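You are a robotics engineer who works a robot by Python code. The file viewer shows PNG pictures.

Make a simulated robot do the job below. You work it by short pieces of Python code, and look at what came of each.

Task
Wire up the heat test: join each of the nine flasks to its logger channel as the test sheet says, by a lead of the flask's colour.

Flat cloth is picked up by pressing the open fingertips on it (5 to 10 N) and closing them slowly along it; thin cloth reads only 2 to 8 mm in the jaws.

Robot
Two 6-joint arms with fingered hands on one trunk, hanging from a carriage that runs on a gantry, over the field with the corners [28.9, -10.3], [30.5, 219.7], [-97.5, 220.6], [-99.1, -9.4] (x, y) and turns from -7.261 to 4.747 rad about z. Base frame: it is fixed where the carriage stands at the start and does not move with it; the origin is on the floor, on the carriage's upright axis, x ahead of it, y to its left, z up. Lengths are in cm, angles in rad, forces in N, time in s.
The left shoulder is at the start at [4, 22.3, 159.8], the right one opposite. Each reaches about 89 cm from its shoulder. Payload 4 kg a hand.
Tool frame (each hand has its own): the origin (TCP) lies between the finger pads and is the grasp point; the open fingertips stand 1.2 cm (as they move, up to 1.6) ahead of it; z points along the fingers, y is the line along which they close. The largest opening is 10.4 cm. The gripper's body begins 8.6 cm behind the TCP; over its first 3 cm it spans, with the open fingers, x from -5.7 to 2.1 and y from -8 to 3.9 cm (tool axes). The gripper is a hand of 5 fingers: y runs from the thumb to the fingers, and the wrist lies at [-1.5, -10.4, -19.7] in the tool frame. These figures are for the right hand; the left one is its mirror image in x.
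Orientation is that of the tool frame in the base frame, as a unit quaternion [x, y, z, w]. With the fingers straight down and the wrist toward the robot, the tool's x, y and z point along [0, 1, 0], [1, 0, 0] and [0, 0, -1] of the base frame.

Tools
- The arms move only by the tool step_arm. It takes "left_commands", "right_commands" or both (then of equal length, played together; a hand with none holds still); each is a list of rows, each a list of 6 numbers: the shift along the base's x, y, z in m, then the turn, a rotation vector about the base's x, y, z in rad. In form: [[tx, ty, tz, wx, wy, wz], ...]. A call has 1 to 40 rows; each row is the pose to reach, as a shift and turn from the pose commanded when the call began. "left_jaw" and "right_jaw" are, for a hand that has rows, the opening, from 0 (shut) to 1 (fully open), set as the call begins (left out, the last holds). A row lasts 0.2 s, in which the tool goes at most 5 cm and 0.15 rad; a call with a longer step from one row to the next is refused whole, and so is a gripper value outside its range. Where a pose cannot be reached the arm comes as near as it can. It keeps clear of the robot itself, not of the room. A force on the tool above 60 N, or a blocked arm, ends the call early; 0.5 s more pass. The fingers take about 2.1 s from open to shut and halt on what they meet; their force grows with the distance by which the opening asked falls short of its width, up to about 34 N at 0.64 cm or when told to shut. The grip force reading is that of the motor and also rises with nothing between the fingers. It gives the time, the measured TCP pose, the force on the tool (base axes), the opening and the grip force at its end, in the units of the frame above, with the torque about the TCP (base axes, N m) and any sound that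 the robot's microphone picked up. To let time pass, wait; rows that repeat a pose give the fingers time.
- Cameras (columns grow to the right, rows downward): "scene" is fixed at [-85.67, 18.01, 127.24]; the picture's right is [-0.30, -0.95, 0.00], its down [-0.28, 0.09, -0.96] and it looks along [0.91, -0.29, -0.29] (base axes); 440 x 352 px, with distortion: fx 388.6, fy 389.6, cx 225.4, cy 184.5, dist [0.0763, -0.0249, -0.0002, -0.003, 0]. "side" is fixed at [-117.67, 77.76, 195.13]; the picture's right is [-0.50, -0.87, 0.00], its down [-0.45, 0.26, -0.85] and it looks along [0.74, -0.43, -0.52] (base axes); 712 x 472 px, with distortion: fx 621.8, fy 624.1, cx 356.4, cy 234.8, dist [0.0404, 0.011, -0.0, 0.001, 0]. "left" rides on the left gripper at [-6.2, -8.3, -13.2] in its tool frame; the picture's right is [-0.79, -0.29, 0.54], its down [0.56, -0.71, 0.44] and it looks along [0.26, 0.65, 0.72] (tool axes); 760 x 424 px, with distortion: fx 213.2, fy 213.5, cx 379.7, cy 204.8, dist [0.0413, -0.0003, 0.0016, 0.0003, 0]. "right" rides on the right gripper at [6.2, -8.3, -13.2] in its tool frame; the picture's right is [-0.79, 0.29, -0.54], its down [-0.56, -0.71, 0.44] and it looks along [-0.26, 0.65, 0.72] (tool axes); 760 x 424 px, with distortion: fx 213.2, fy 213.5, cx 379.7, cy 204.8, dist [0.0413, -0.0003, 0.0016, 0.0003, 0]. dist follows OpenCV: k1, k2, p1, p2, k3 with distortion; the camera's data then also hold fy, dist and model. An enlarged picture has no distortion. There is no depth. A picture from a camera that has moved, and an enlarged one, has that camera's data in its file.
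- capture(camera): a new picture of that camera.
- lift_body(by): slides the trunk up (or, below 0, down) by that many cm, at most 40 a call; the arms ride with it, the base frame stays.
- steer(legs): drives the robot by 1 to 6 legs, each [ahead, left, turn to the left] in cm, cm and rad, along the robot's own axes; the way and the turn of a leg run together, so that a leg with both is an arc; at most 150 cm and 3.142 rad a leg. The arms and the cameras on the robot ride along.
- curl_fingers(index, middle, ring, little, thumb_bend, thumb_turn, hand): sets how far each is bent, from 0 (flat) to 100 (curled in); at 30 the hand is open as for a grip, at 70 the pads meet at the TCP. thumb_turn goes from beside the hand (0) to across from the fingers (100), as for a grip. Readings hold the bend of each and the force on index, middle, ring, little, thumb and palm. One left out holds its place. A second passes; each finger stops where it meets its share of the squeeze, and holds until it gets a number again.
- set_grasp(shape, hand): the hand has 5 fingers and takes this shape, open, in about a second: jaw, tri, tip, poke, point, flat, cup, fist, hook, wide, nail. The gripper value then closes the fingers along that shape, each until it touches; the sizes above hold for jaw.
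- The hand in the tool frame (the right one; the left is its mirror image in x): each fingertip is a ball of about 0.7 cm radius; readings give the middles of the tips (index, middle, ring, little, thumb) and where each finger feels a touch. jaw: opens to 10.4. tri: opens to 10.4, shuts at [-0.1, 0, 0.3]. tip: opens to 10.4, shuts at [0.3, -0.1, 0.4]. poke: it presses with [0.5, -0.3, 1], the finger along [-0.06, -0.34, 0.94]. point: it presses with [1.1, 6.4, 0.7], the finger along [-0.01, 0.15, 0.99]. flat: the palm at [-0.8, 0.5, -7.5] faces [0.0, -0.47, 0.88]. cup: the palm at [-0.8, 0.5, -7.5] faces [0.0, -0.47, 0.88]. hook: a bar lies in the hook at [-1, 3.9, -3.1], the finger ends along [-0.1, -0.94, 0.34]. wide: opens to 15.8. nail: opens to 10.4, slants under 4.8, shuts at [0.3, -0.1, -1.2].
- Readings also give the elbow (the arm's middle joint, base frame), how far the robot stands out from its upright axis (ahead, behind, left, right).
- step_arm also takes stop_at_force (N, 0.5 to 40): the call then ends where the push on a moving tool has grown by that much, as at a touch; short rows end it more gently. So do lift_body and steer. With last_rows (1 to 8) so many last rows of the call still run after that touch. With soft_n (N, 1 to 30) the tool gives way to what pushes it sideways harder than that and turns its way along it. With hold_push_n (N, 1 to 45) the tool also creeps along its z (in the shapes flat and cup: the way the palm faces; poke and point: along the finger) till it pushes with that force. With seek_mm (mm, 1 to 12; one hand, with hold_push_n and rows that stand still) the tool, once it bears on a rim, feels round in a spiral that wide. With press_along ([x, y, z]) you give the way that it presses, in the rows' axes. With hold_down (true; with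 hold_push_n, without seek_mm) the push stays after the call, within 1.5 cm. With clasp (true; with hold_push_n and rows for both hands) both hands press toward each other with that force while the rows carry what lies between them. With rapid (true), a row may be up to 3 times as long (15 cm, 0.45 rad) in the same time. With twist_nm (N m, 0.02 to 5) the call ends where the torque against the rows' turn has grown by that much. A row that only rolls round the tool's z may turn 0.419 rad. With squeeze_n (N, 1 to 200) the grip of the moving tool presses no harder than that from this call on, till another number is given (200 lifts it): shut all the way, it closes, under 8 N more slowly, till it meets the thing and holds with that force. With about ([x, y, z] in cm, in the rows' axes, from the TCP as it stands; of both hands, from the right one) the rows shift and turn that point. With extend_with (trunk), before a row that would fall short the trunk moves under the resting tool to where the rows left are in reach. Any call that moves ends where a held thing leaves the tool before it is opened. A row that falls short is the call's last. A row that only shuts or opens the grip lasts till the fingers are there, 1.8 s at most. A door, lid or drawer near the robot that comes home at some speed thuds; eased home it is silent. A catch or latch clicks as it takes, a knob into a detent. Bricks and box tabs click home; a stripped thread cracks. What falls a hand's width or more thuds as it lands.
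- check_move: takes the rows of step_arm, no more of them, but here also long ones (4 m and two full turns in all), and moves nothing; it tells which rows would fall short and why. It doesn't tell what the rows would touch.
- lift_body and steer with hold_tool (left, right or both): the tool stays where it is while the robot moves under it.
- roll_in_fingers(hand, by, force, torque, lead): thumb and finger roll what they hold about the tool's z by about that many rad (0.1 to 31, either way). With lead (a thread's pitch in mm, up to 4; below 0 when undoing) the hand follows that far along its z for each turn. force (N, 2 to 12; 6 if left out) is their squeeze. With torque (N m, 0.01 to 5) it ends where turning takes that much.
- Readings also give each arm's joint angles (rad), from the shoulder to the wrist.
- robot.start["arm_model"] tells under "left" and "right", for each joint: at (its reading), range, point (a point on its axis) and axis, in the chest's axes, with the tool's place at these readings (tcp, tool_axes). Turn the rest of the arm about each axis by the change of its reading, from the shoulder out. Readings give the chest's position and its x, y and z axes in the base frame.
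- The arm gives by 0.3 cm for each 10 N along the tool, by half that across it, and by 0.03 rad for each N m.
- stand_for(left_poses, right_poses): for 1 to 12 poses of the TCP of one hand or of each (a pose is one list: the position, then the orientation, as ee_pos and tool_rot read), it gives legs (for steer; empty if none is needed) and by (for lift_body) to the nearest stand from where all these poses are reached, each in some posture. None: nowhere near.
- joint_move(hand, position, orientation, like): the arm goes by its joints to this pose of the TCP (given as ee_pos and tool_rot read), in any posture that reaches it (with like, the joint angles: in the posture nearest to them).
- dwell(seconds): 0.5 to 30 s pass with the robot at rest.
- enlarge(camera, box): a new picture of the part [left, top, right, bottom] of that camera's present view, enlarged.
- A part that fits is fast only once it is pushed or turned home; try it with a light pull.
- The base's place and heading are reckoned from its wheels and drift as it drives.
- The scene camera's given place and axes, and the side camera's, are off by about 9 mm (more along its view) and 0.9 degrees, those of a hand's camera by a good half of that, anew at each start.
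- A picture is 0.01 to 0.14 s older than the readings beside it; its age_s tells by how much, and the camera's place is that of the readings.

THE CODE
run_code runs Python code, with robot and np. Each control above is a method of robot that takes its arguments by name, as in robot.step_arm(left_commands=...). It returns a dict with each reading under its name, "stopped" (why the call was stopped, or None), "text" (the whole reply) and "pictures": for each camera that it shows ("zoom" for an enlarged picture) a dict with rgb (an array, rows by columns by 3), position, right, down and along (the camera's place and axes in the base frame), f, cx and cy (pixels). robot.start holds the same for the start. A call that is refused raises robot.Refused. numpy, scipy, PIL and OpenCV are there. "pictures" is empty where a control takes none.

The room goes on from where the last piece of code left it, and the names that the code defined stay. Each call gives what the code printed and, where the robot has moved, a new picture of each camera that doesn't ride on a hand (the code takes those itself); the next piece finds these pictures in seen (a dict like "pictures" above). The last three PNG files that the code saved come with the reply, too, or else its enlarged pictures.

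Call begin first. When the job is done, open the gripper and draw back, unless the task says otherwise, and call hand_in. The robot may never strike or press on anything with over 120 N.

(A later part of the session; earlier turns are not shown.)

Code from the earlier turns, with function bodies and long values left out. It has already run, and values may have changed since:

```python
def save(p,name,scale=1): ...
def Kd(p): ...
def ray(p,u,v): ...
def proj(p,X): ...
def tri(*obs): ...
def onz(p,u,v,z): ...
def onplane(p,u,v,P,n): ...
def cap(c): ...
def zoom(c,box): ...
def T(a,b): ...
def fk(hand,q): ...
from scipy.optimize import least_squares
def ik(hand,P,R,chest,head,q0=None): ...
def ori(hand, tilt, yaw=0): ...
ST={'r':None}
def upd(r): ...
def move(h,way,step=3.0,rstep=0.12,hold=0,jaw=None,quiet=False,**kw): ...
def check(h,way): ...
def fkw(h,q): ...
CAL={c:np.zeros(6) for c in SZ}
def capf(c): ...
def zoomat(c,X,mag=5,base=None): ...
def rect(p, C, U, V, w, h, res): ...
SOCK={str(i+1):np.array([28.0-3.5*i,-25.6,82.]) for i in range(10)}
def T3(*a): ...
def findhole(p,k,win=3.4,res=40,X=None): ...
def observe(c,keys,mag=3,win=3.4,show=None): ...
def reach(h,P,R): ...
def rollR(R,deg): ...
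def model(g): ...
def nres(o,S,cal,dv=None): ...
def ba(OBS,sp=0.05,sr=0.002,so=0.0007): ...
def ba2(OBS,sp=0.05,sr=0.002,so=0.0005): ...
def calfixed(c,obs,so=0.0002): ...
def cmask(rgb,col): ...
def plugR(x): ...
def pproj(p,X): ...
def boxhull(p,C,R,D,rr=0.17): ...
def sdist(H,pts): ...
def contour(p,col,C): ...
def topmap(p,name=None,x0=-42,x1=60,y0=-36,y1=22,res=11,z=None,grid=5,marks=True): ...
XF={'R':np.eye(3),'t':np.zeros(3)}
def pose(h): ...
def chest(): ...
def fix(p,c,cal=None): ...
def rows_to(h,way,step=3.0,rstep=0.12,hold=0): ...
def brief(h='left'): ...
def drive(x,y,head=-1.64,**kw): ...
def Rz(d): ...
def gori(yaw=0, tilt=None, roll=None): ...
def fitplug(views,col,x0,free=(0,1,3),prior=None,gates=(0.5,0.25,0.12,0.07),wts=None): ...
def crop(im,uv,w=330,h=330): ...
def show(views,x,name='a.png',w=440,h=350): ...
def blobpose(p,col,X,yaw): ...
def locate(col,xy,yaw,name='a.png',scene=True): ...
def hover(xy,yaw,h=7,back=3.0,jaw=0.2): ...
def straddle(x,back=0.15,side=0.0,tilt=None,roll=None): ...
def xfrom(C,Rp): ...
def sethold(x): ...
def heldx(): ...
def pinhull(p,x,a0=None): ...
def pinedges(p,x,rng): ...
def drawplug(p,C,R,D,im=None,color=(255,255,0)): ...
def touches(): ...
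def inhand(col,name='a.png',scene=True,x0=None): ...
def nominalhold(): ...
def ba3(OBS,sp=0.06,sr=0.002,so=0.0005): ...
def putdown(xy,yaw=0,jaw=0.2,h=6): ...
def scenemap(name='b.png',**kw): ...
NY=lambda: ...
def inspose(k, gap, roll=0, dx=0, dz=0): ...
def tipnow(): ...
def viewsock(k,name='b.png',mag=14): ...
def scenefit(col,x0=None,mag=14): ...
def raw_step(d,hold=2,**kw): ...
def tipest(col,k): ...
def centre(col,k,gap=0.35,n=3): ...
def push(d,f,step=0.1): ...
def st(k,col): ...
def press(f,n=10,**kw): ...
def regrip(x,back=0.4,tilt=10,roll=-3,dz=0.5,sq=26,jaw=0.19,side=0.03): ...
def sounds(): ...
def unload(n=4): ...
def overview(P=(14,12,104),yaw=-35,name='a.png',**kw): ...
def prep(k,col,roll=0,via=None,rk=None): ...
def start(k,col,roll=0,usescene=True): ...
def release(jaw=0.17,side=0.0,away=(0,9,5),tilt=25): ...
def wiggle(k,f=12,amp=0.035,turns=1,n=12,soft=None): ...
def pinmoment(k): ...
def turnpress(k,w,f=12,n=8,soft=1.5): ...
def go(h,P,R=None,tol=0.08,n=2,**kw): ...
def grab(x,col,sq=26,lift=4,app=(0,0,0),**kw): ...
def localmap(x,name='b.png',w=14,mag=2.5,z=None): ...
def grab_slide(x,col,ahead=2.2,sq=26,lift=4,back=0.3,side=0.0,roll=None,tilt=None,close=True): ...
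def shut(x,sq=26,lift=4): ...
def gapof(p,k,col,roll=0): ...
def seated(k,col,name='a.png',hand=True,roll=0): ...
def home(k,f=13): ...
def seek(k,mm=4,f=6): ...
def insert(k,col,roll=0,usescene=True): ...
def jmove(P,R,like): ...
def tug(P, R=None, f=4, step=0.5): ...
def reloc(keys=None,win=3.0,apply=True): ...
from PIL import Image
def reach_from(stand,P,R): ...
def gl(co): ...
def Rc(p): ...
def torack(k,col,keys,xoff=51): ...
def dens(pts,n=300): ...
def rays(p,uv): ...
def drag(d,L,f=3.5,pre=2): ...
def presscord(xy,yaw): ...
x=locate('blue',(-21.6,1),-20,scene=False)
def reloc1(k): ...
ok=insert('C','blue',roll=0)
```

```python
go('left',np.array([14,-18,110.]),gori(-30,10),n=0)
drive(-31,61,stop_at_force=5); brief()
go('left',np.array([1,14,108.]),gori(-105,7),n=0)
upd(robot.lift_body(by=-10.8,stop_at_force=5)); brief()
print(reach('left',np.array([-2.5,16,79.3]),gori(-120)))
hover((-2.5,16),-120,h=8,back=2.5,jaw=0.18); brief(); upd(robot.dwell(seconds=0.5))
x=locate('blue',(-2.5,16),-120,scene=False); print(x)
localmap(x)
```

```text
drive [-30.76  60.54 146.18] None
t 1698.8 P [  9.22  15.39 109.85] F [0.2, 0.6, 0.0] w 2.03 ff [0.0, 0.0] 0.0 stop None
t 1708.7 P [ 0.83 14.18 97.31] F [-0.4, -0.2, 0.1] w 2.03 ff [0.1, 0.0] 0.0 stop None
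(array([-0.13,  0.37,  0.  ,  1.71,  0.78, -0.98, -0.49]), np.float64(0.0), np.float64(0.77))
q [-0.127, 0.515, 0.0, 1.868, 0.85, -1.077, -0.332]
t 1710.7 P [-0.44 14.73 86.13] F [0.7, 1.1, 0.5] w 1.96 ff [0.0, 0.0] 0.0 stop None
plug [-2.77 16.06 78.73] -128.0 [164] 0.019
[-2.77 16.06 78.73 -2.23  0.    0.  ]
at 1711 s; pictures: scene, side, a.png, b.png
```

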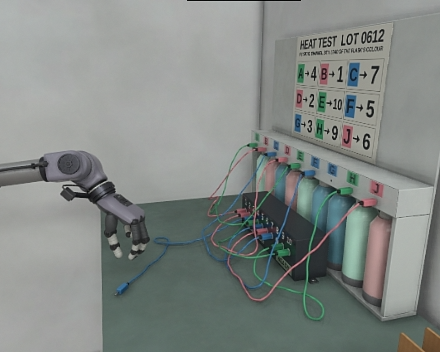

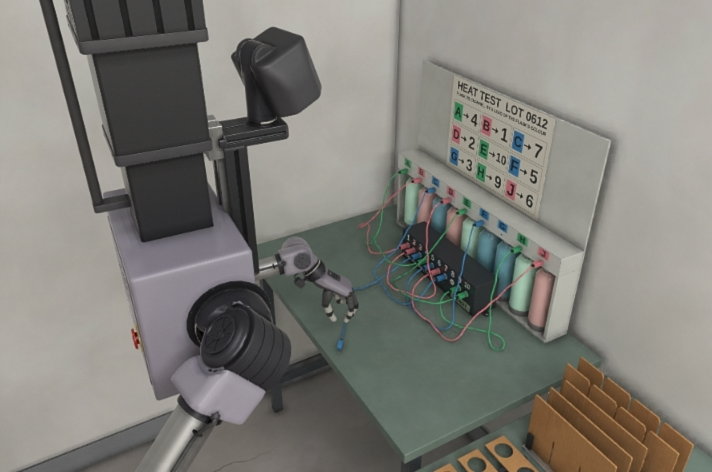

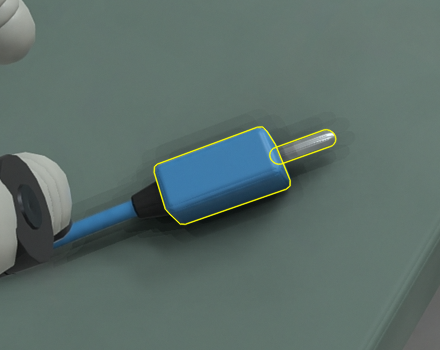

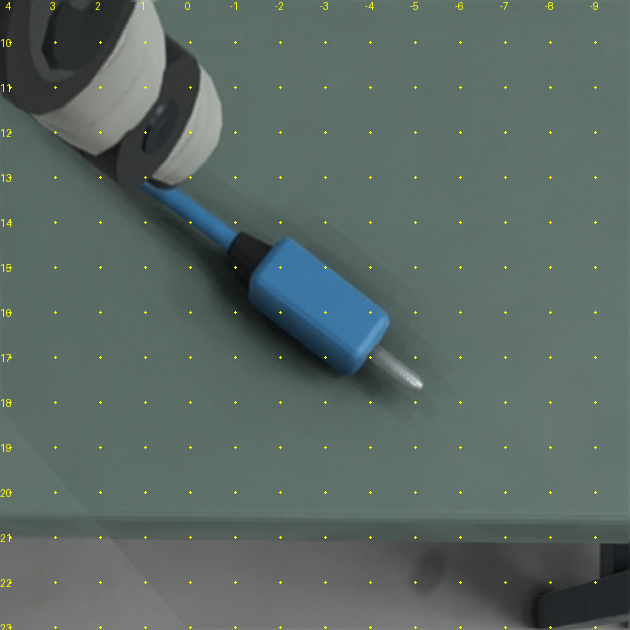

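```python
ok=grab(x,'blue',lift=5,back=0.35); print(ok)
if ok:
    tug(np.array([1,11,92.]),gori(-70)); brief()
    drive(-43,55,hold_tool='left'); brief()
    tug(np.array([1,5,94.]),gori(0)); brief(); print(ST['r']['left_joint angles'])
    print(torack('G','blue',['G','8'],xoff=47))
    Image.fromarray(zoomat('scene',np.array([2,-12,88.]),2.2)['rgb']).resize((1100,880),Image.LANCZOS).save('b.png')
```

```text
touch at [-2.14 15.84 79.26] aim [-2.38 15.74] [0.1, 0.6, 1.0] None
t 1720.7 P [-2.05 15.85 84.15] F [-0.3, -0.1, -0.9] w 0.73 ff [14.1, 10.0] 24.4 stop None
[[-0.71, 0.57, 0.49], [0.87, 0.53, 0.29], None, None, [-0.14, -0.74, 0.35]] [-0.4  -0.05  0.6 ]
True
t 1725.1 P [ 1.09 10.95 92.13] F [0.3, 0.5, 0.9] w 0.58 ff [14.6, 10.6] 25.2 stop None
drive [-43.61  55.04 135.71] None
t 1728.5 P [ 0.63 11.15 92.03] F [0.3, -0.5, -0.6] w 0.58 ff [14.6, 10.6] 25.1 stop None
t 1731.6 P [ 0.9   5.15 94.08] F [0.3, 0.5, -0.6] w 0.47 ff [14.2, 9.4] 23.7 stop None
[0.209, 0.264, 0.0, 1.621, -0.445, -1.721, 1.541]
t 1738.8 P [  0.88   5.05 104.54] F [0.3, -0.2, -0.3] w 0.47 ff [14.3, 9.4] 23.6 stop None
drive [-52.36  39.2  146.25] None
t 1743.0 P [ -7.34 -10.46 104.58] F [0.2, -0.1, 0.3] w 0.5 ff [15.1, 9.9] 24.9 stop None
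drive [-55.1   27.09 146.26] None
t 1746.3 P [ -7.36 -10.55 104.53] F [-0.6, -0.4, -1.1] w 0.5 ff [15.5, 8.9] 24.6 stop None
t 1752.3 P [ -7.98 -23.41 102.54] F [-0.9, 0.7, -0.2] w 0.51 ff [14.9, 11.4] 25.8 stop None
reloc: too few 1
held C [-0.59 -0.19  0.74] tip [-3.46 -0.37  0.79] ypr [-7.1  5.9 -2.7] scene off [ 0.05 -0.09  0.12] [74, 72, 4, 8] 0.018
[ -8.17 -24.08 101.89  -0.12   0.1   -0.05]
at 1753 s; pictures: scene, side, a.png, b.png
```

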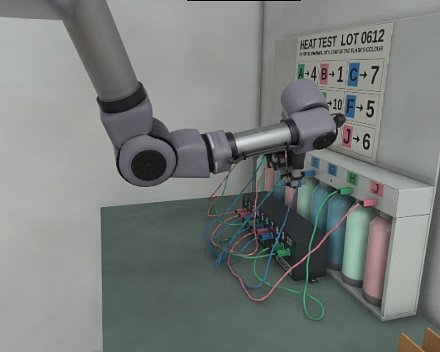

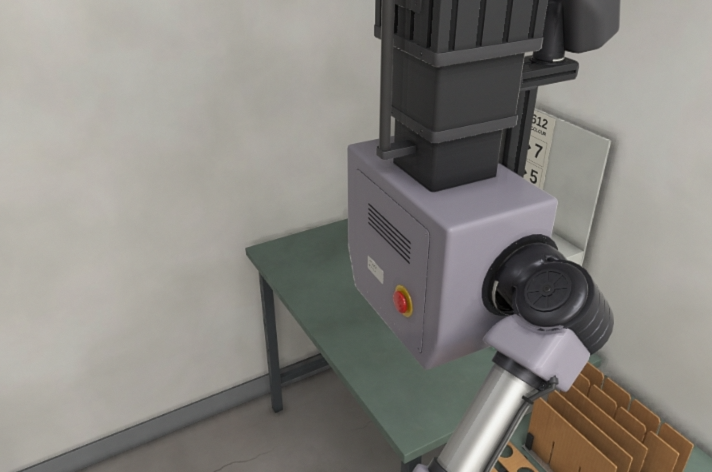

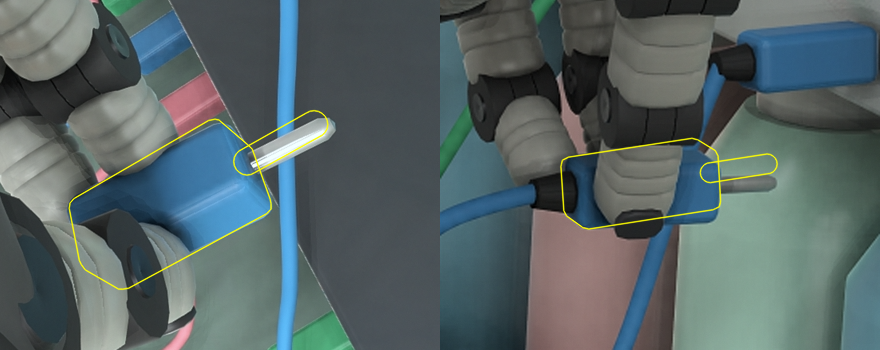

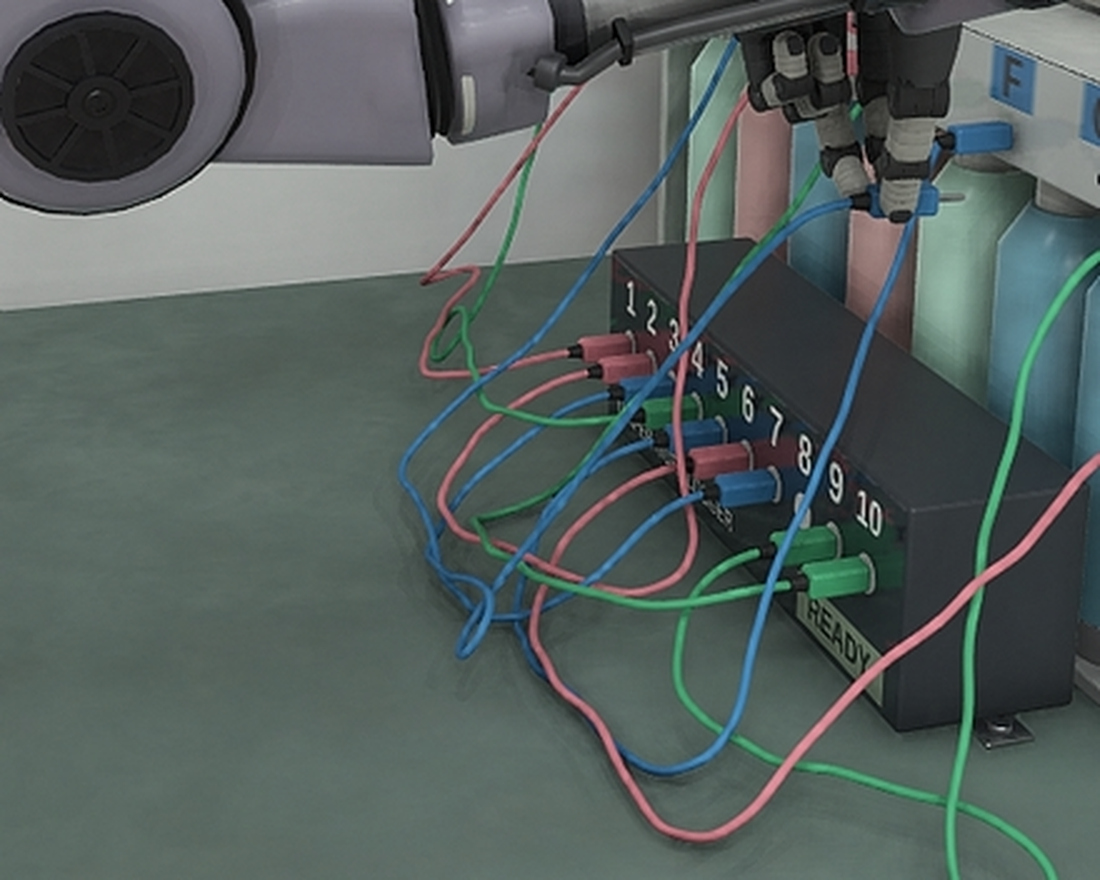

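```python
reloc1('G')
x0=heldx(); x0[3]=0.0; x0[4]=-0.03; x0[5]=0.02
print(inhand('blue',x0=x0,name='b.png'))
print(inhand('blue',name='a.png')); print(touches())
```

```text
reloc1 [ 0.01 -0.04  0.  ]
held C [-0.55 -0.11  0.92] tip [-3.39 -0.22  1.33] ypr [-5.4 -1.2  5.8] scene off [ 0.05 -0.13  0.2 ] [73, 100, 29, 17] 0.01
[ -8.07 -24.11 101.71  -0.09  -0.02   0.1 ]
held C [-0.55 -0.11  0.92] tip [-3.39 -0.22  1.33] ypr [-5.5 -1.2  6.9] scene off [ 0.05 -0.13  0.2 ] [74, 100, 29, 16] 0.011
[ -8.06 -24.11 101.71  -0.1   -0.02   0.12]
[(0, array([-0.59,  0.51,  0.41])), (1, array([0.79, 0.65, 0.39])), (4, array([ 0.  , -0.82,  0.26]))]
at 1753 s; pictures: b.png, a.png
```

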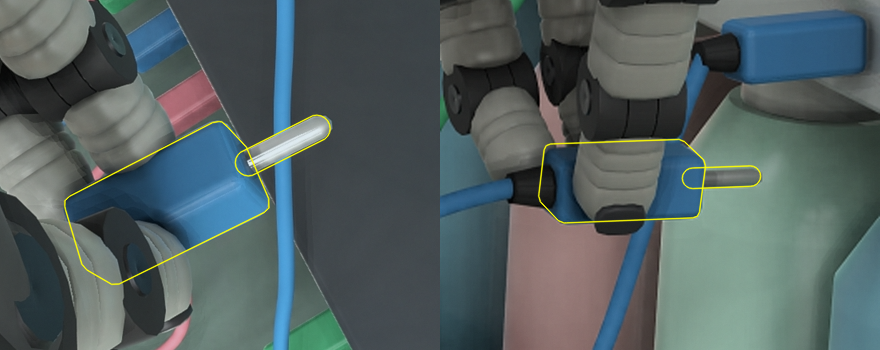

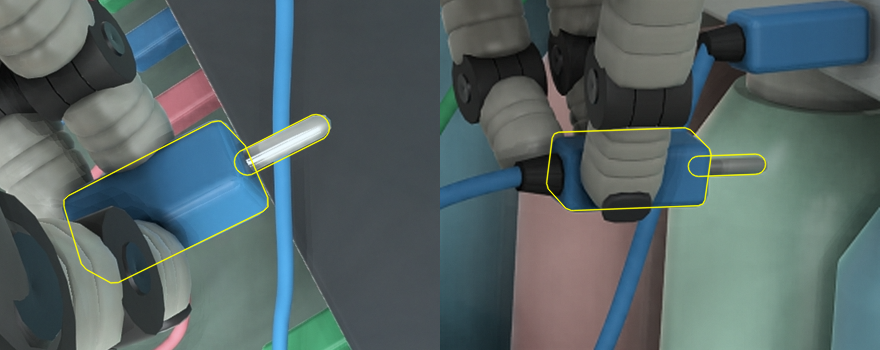

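```python
ok=insert('G','blue',roll=4); print(ok); brief()
if ok:
    release(jaw=0.19,away=(0,10,7)); brief()
    print(seated('G','blue'))
    scenemap('c.png',y1=30)
```

```text
tip-socket [-0.    0.64  0.27] scene-read [0.07 0.2 ]
 tip-socket [ 0.07  0.39 -0.08] scene-read [0.09 0.18]
 tip-socket [0.04 0.53 0.07] scene-read [0.06 0.3 ]
started: tip [-0.05 -0.39 -0.26] [ 0.   -0.43 -0.03] F [-0.4, 1.2, -0.1] stop
 turn [ 0.3 -0.   1.4] tip [ 0.24 -1.08 -0.35] [0.7, 9.6, 1.5] M [-0.01  0.05 -0.04] [ 1.1 -0.6  4.1] [14.1, 12.4] [] None
 turn [-0.2  0.  -0.8] tip [ 0.14 -1.05 -0.31] [-2.6, 14.0, 3.0] M [ 0.02 -0.03  0.07] [ 0.2 -0.7  3.8] [14.1, 11.5] [] None
 turn [ 0.3 -0.   1.3] tip [ 0.18 -1.5  -0.35] [-1.8, 12.4, 2.2] M [-0.03  0.02 -0.03] [ 1.1 -1.2  4.4] [14.9, 11.0] ['heard: snap'] None
 turn [0. 0. 0.] tip [ 0.18 -1.72 -0.17] [1.2, 12.0, -0.7] M [-0.1  0.   0. ] [ 1.8 -1.2  4.2] [13.6, 12.6] [] None
snap True
True
t 1767.1 P [ -8.03 -32.03 102.75] F [1.2, 12.0, -0.7] w 0.46 ff [13.6, 12.6] 24.8 stop None
  unload [ 1.19 12.   -0.7 ] -> [1.48, 4.94, 0.87]
  unload [1.48 4.94 0.87] -> [2.05, 0.48, -0.22]
  unload [ 2.05  0.48 -0.22] -> [0.5, -0.1, -0.47]
 light pull [0.1, -2.2, -1.1] True []
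  unload [ 0.1 -2.2 -1.1] -> [-0.17, -0.02, 0.1]
t 1774.2 P [ -8.09 -31.91 102.59] F [-0.3, 0.4, -0.9] w 2.06 ff [0.0, 0.0] 0.0 stop None
t 1778.2 P [ -8.09 -21.98 109.78] F [-0.3, 0.5, -0.2] w 2.06 ff [0.0, 0.0] 0.1 stop None
G gap -0.08 roll -4.7 193
[ -8.17 -32.45 101.99  -0.01   0.    -0.08]
at 1778 s; pictures: scene, side, a.png, c.png
```

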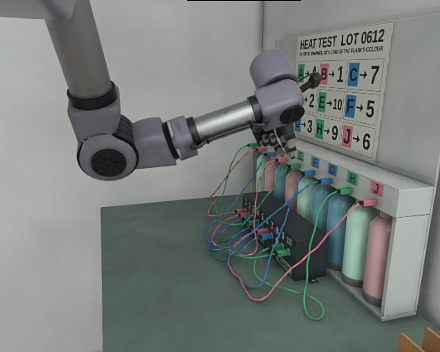

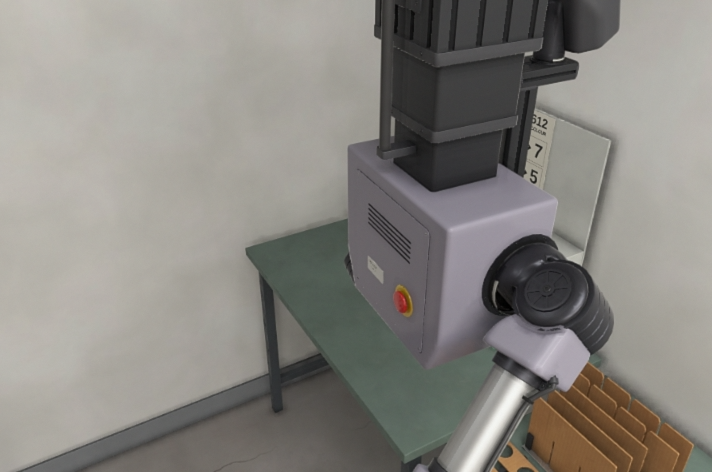

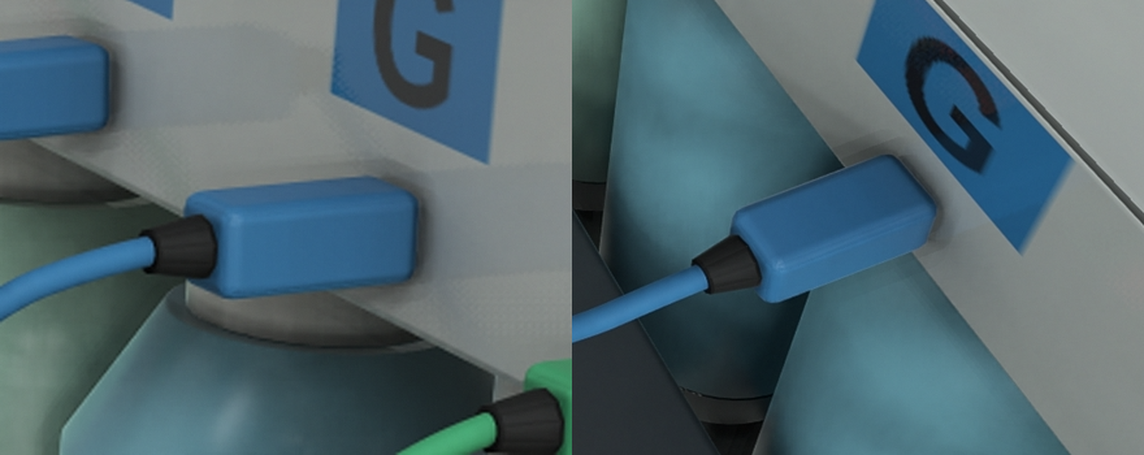

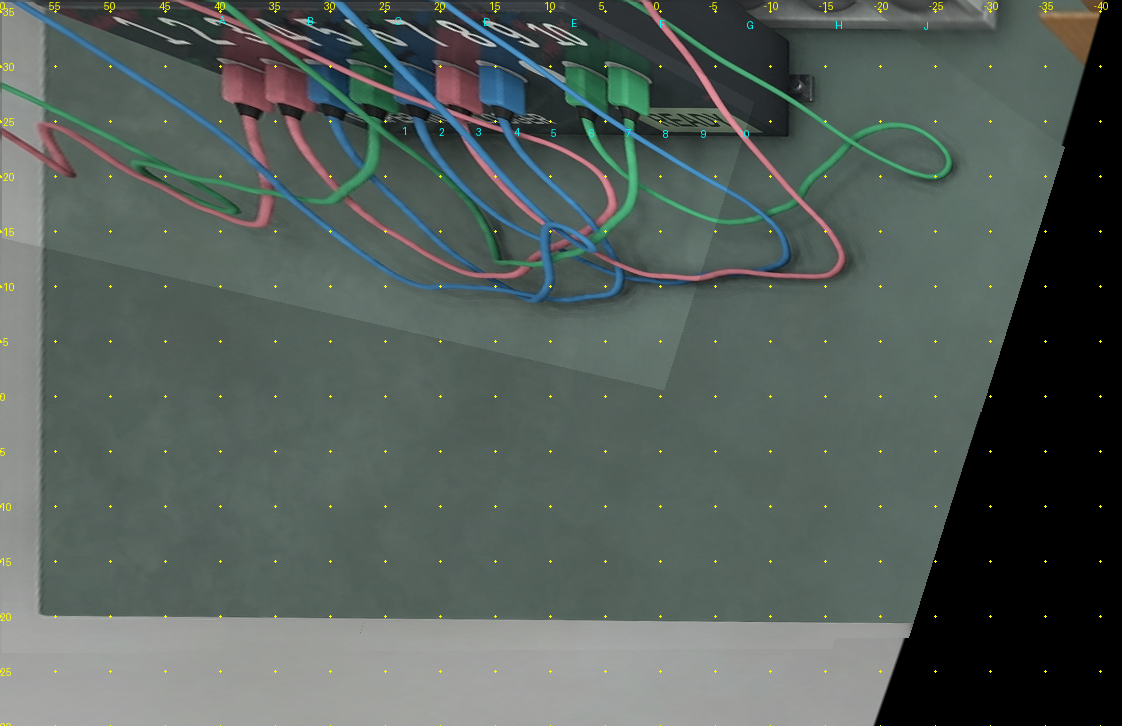

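```python
def strip(keys,cam,mag,name,w=300,h=240,dy=1.5,cols=5):
    base=capf(cam); ims=[]
    for k in keys:
        X=SOCK[k]+[0,dy,0]; z=zoomat(cam,X,mag,base=base); c=pproj(z,X[None])[0]
        sc=z['f']/np.linalg.norm(X-z['position']); hw=3.6*sc
        im=Image.fromarray(z['rgb']).transform((w,h),Image.EXTENT,(c[0]-hw,c[1]-hw*h/w,c[0]+hw,c[1]+hw*h/w),Image.BICUBIC)
        from PIL import ImageDraw
        ImageDraw.Draw(im).text((4,4),k,fill=(255,255,0)); ims.append(np.array(im))
    while len(ims)%cols: ims.append(np.zeros_like(ims[0]))
    Image.fromarray(np.vstack([np.hstack(ims[i:i+cols]) for i in range(0,len(ims),cols)])).save(name)
go('left',np.array([-8,-19.5,111.]),gori(0,7),n=0); upd(robot.dwell(seconds=0.5))
print(capf('left')['position'])
strip(['1','2','3','4','5','6','7','8','9','10'],'left',6,'a.png')
go('left',np.array([-12,-28,113.]),gori(0,7),n=0); upd(robot.dwell(seconds=0.5))
print(capf('left')['position'])
strip(list('ABCDEFGHJ'),'left',6,'b.png')
```

```text
[-16.88 -24.01 124.41]
[-20.66 -33.06 126.14]
Traceback (most recent call last):
  File "code161", line 16, in <module>
    strip(list('ABCDEFGHJ'),'left',6,'b.png')
    ~~~~~^^^^^^^^^^^^^^^^^^^^^^^^^^^^^^^^^^^^
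  File "code161", line 4, in strip
    X=SOCK[k]+[0,dy,0]; z=zoomat(cam,X,mag,base=base); c=pproj(z,X[None])[0]
                                                         ~~~~~^^^^^^^^^^^
  File "code18", line 13, in pproj
    Xc=(X-p['position'])@Rc(p).T; return Xc[:,:2]/Xc[:,2:]*p['f']+[p['cx'],p['cy']]
          ~^^^^^^^^^^^^
TypeError: 'NoneType' object is not subscriptable
at 1781 s; pictures: scene, side, a.png
```

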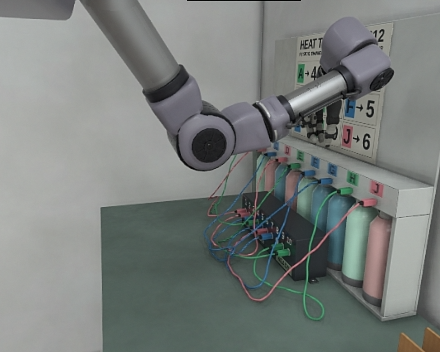

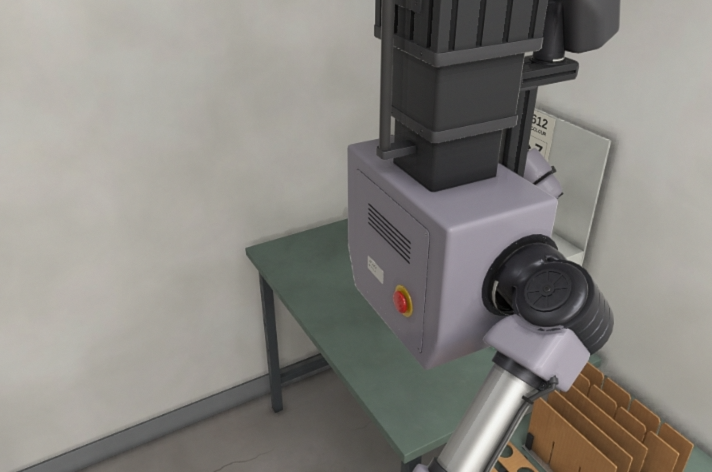

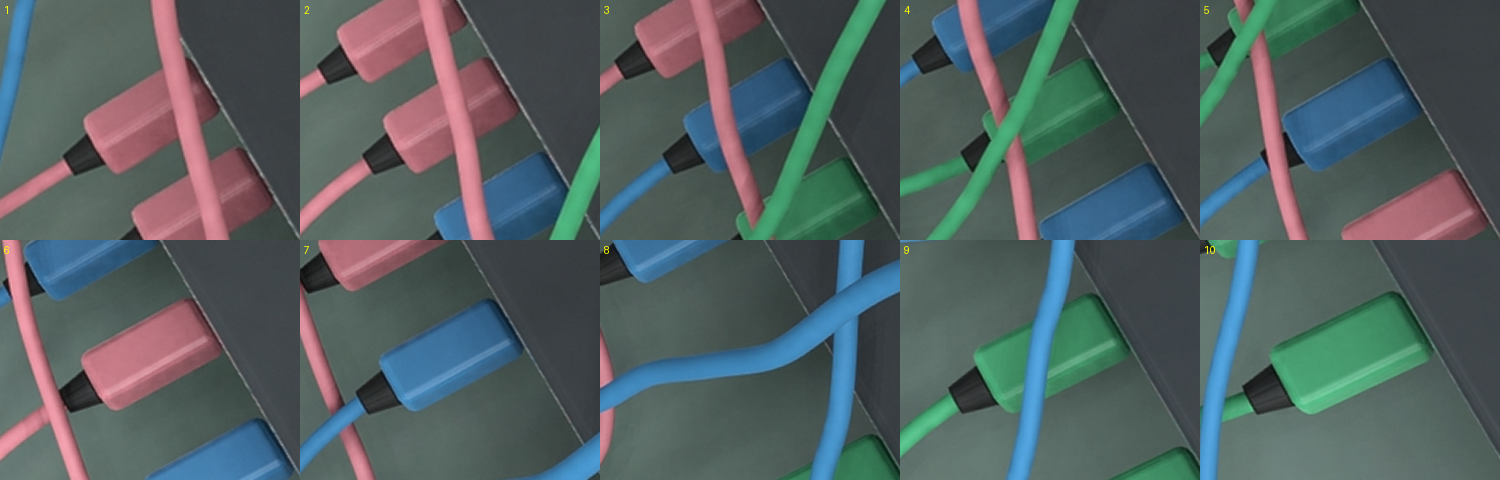

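```python
strip(list('EFGHJ'),'left',6,'a.png')
go('left',np.array([-8,-20,113.]),gori(0,7),n=0)
drive(-22,27,stop_at_force=5); brief()
go('left',np.array([26,-28,113.]),gori(0,7),n=0); upd(robot.dwell(seconds=0.5)); print(capf('left')['position'])
strip(list('ABCDE'),'left',6,'b.png')
go('left',np.array([22,-14,112.]),gori(0,7),n=0)
```

```text
Traceback (most recent call last):
  File "code162", line 1, in <module>
    strip(list('EFGHJ'),'left',6,'a.png')
    ~~~~~^^^^^^^^^^^^^^^^^^^^^^^^^^^^^^^^
  File "code161", line 4, in strip
    X=SOCK[k]+[0,dy,0]; z=zoomat(cam,X,mag,base=base); c=pproj(z,X[None])[0]
                                                         ~~~~~^^^^^^^^^^^
  File "code18", line 13, in pproj
    Xc=(X-p['position'])@Rc(p).T; return Xc[:,:2]/Xc[:,2:]*p['f']+[p['cx'],p['cy']]
          ~^^^^^^^^^^^^
TypeError: 'NoneType' object is not subscriptable
at 1781 s; pictures: 2270_zoom.png, 2271_zoom.png, 2272_zoom.png
```

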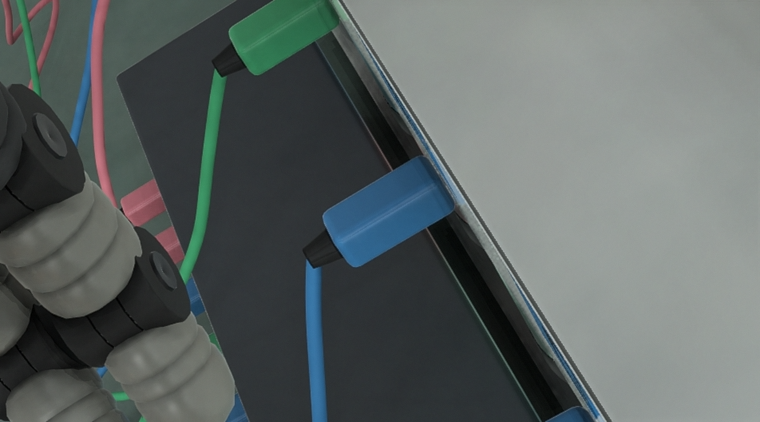

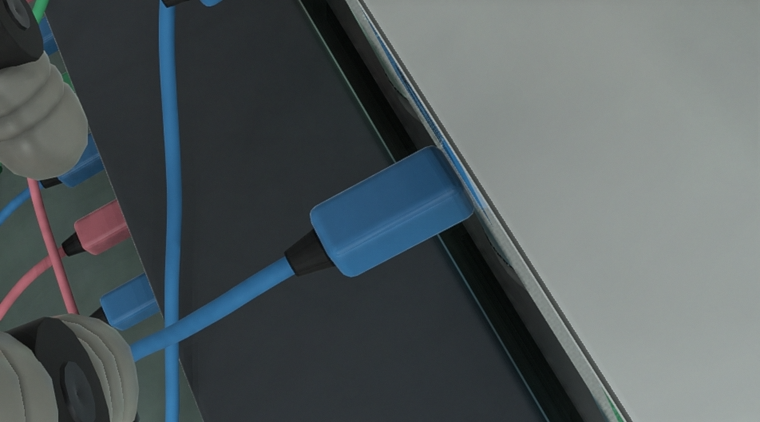

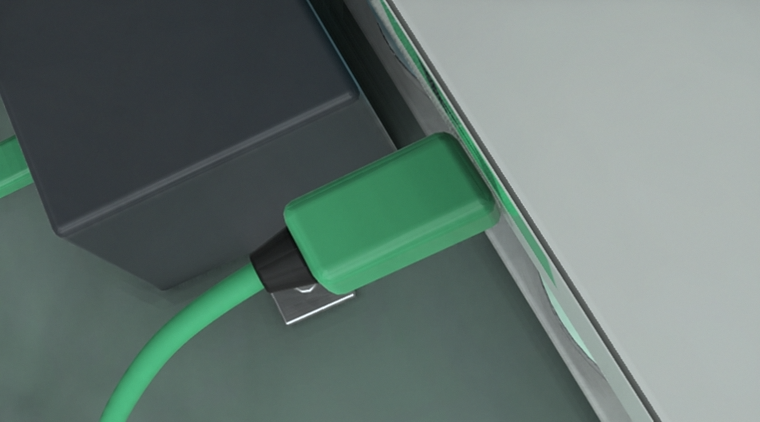

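```python
go('left',np.array([-18,-27.5,113.]),gori(0,7),n=0); upd(robot.dwell(seconds=0.5))
strip(list('FGHJ'),'left',6,'a.png',cols=4,w=360,h=300)
go('left',np.array([-10,-20,113.]),gori(0,7),n=0)
drive(-28,27,stop_at_force=5); brief()
go('left',np.array([16,-28,113.]),gori(0,7),n=0); upd(robot.dwell(seconds=0.5)); print(capf('left')['position'])
strip(list('ABCDE'),'left',6,'b.png')
go('left',np.array([16,-14,112.]),gori(0,7),n=0)
```

```text
drive [-27.94  27.23 146.27] None
t 1790.4 P [ 17.74 -19.49 113.15] F [0.0, 1.1, -0.4] w 2.06 ff [0.1, 0.1] 0.0 stop None
[  7.45 -32.31 126.56]
at 1793 s; pictures: scene, side, a.png, b.png
```

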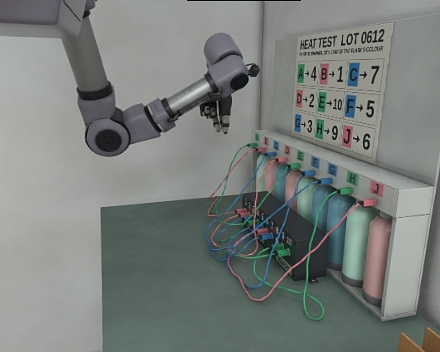

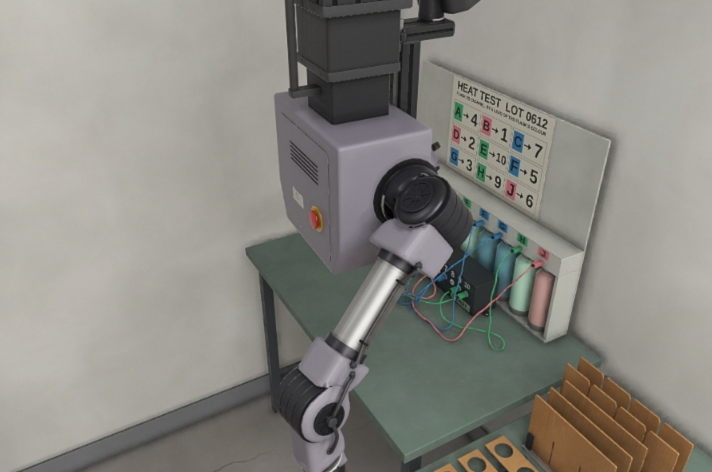

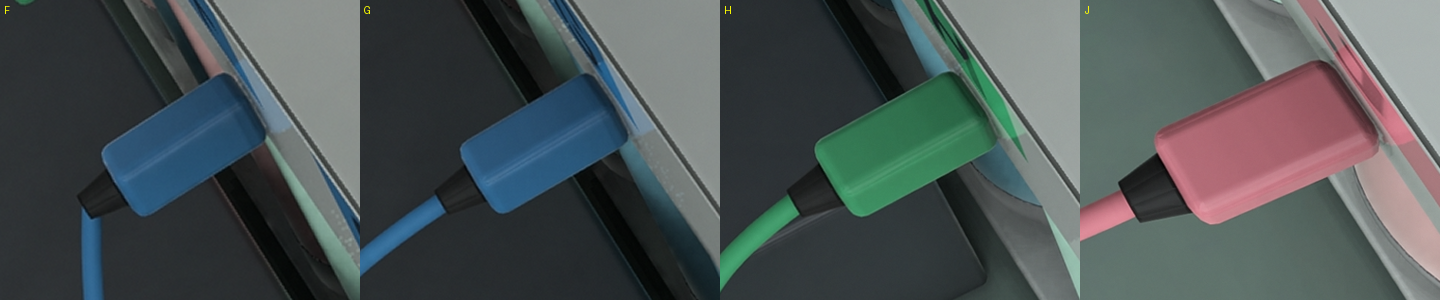

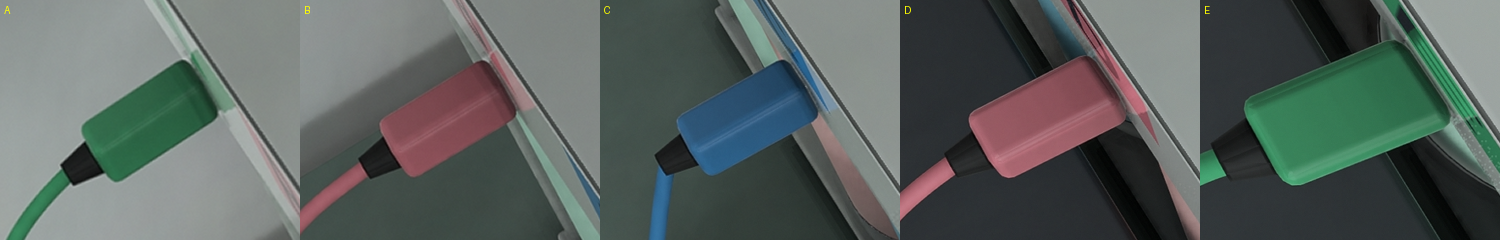

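```python
drive(-28,45,stop_at_force=5)
go('left',np.array([8,2,108.]),gori(-25,25),n=0); upd(robot.dwell(seconds=0.5))
Image.fromarray(zoomat('left',np.array([8,-20,88.]),1.7)['rgb']).resize((1520,848),Image.LANCZOS).save('c.png')
drive(-25,100,stop_at_force=5)
raw_step([0,0,0],hold=10,left_jaw=1.0); brief()
r=upd(robot.dwell(seconds=5)); print(sounds(), r['left_force'], r['right_force'], pose('right')[0], [ (k,v) for k,v in r.items() if 'opening' in k])
Image.fromarray(zoomat('scene',np.array([5,-22,92.]),1.9)['rgb']).resize((1320,1056),Image.LANCZOS).save('a.png')
Image.fromarray(zoomat('scene',np.array([7,-41,122.]),2.8)['rgb']).resize((880,704),Image.LANCZOS).save('b.png')
```

```text
drive [-28.11  45.11 146.41] None
drive [-24.76  99.73 146.37] None
t 1814.8 P [ 10.89  56.6  108.18] F [0.3, 0.2, 0.8] w 10.36 ff [0.0, 0.1] 0.0 stop None
[] [-0.1, 0.4, -0.1] [-0.2, 0.3, 0.6] [-62.97 122.03  72.64] []
at 1820 s; pictures: scene, side, c.png, a.png, b.png
```

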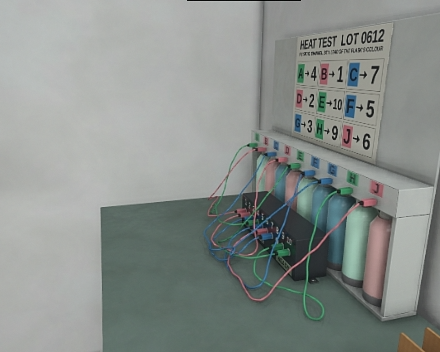

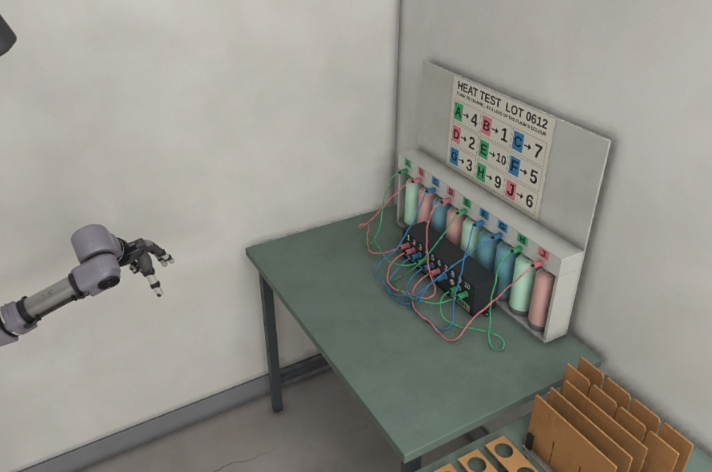

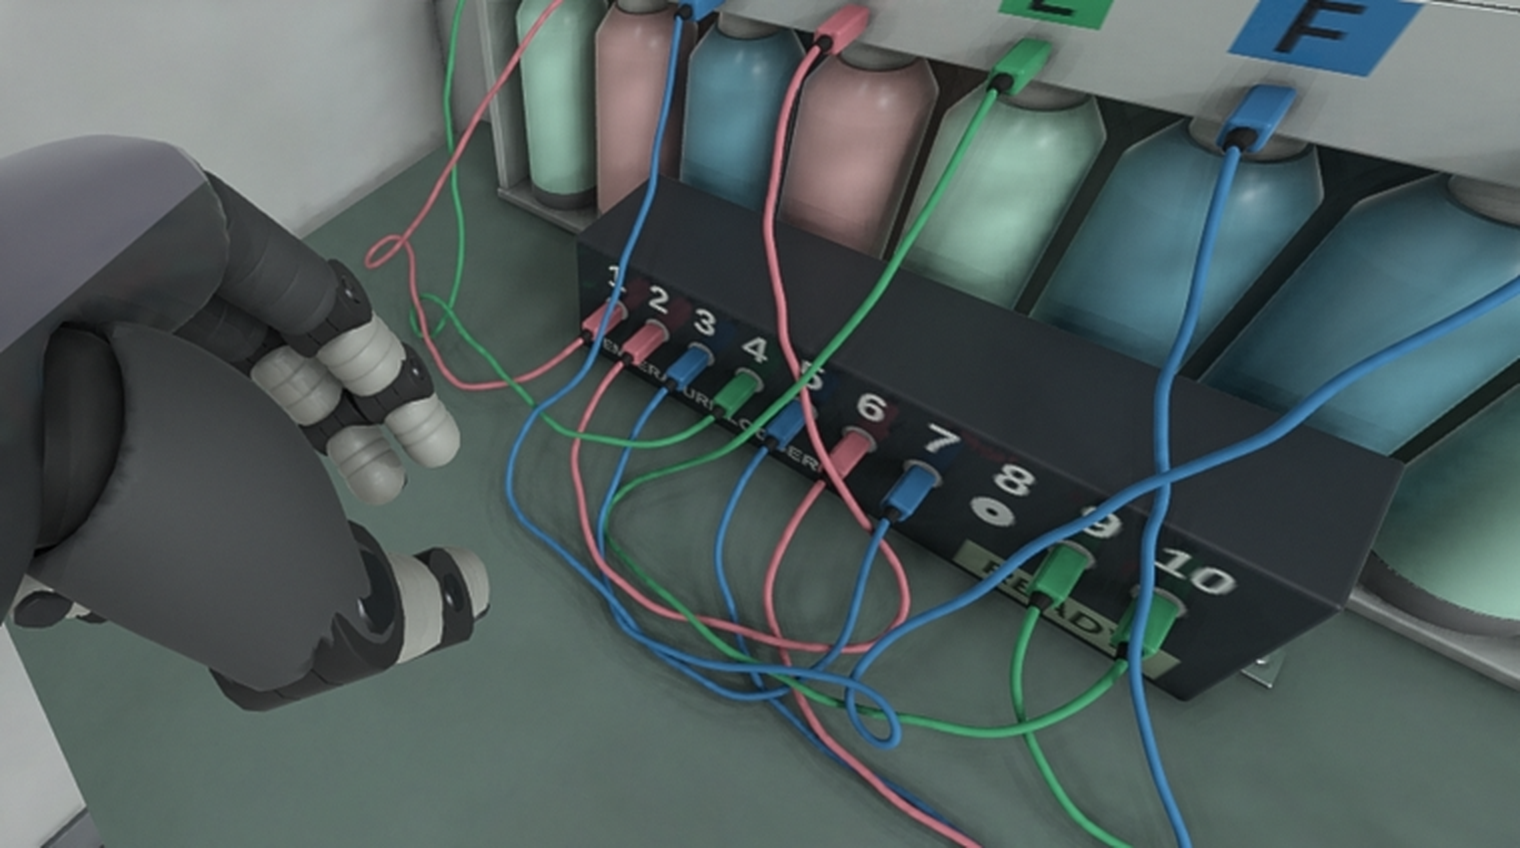

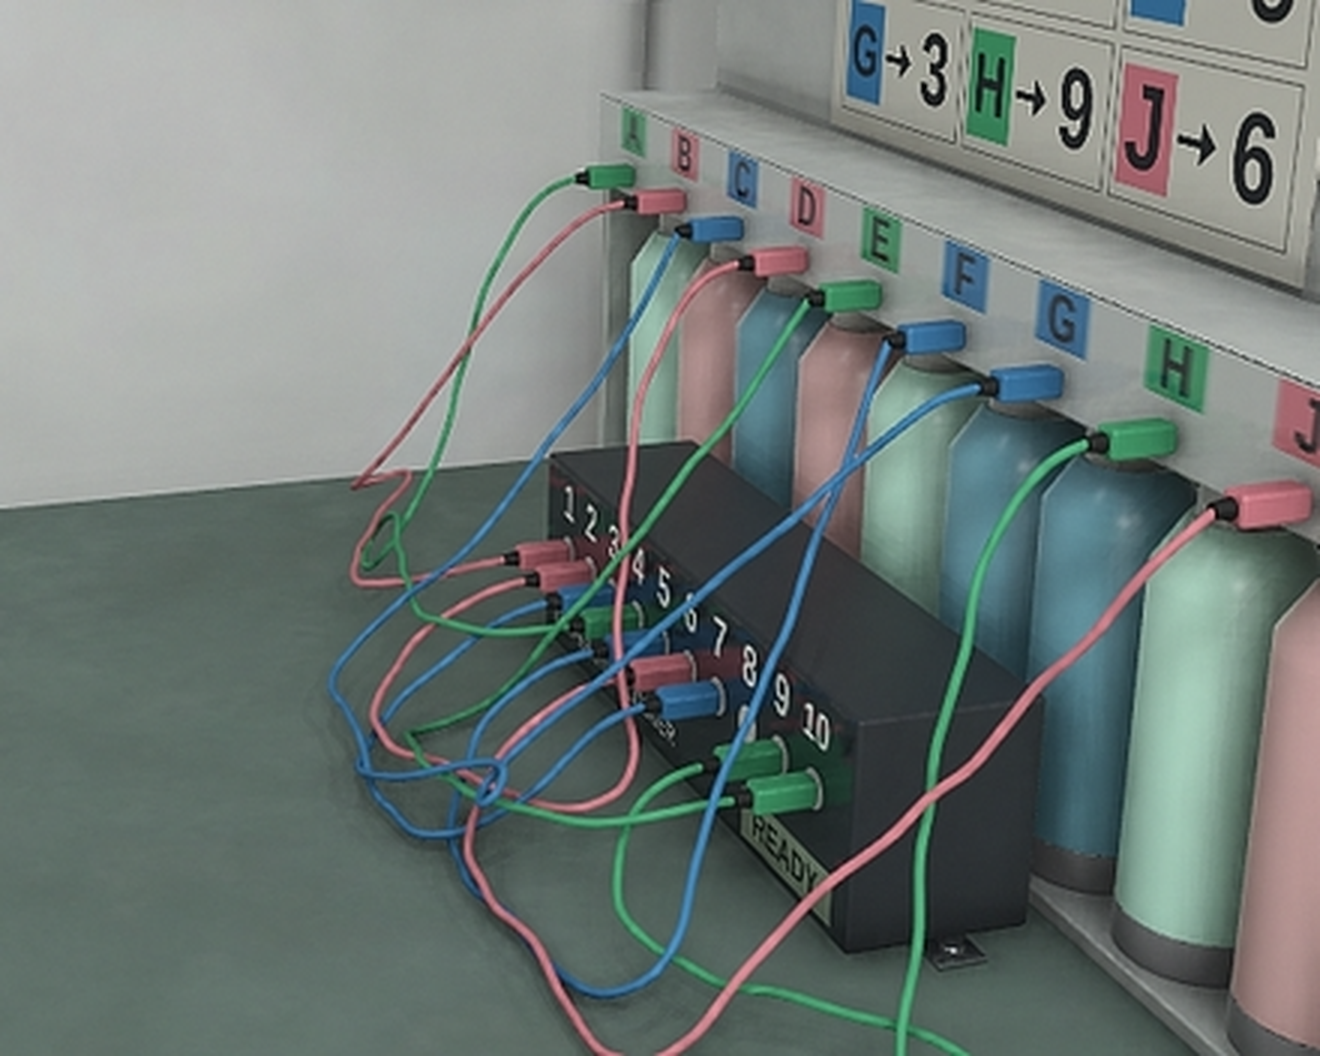

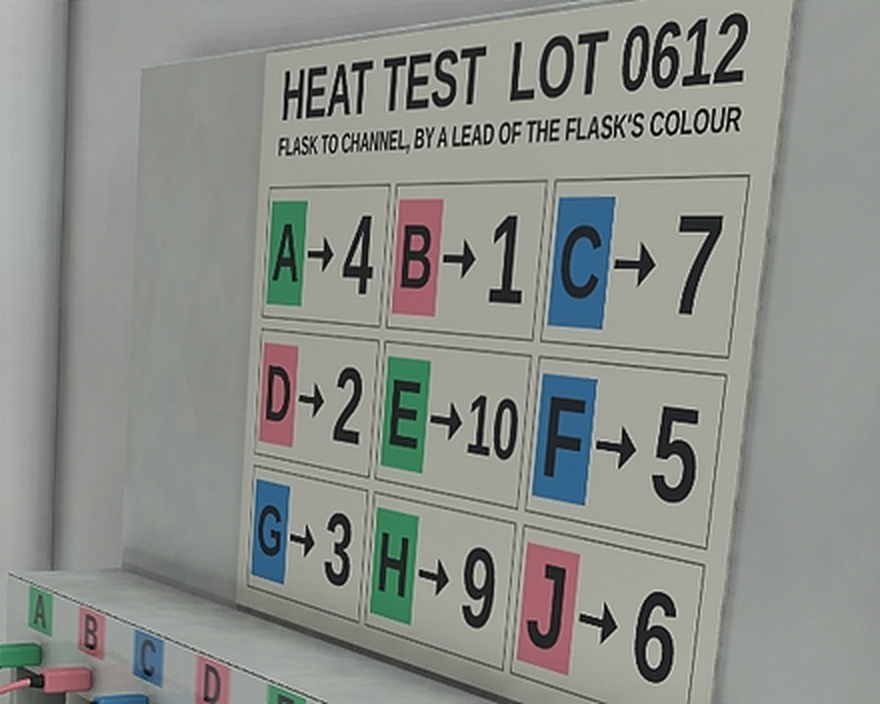

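Request:
hand_in()

```text
Handed in.
```

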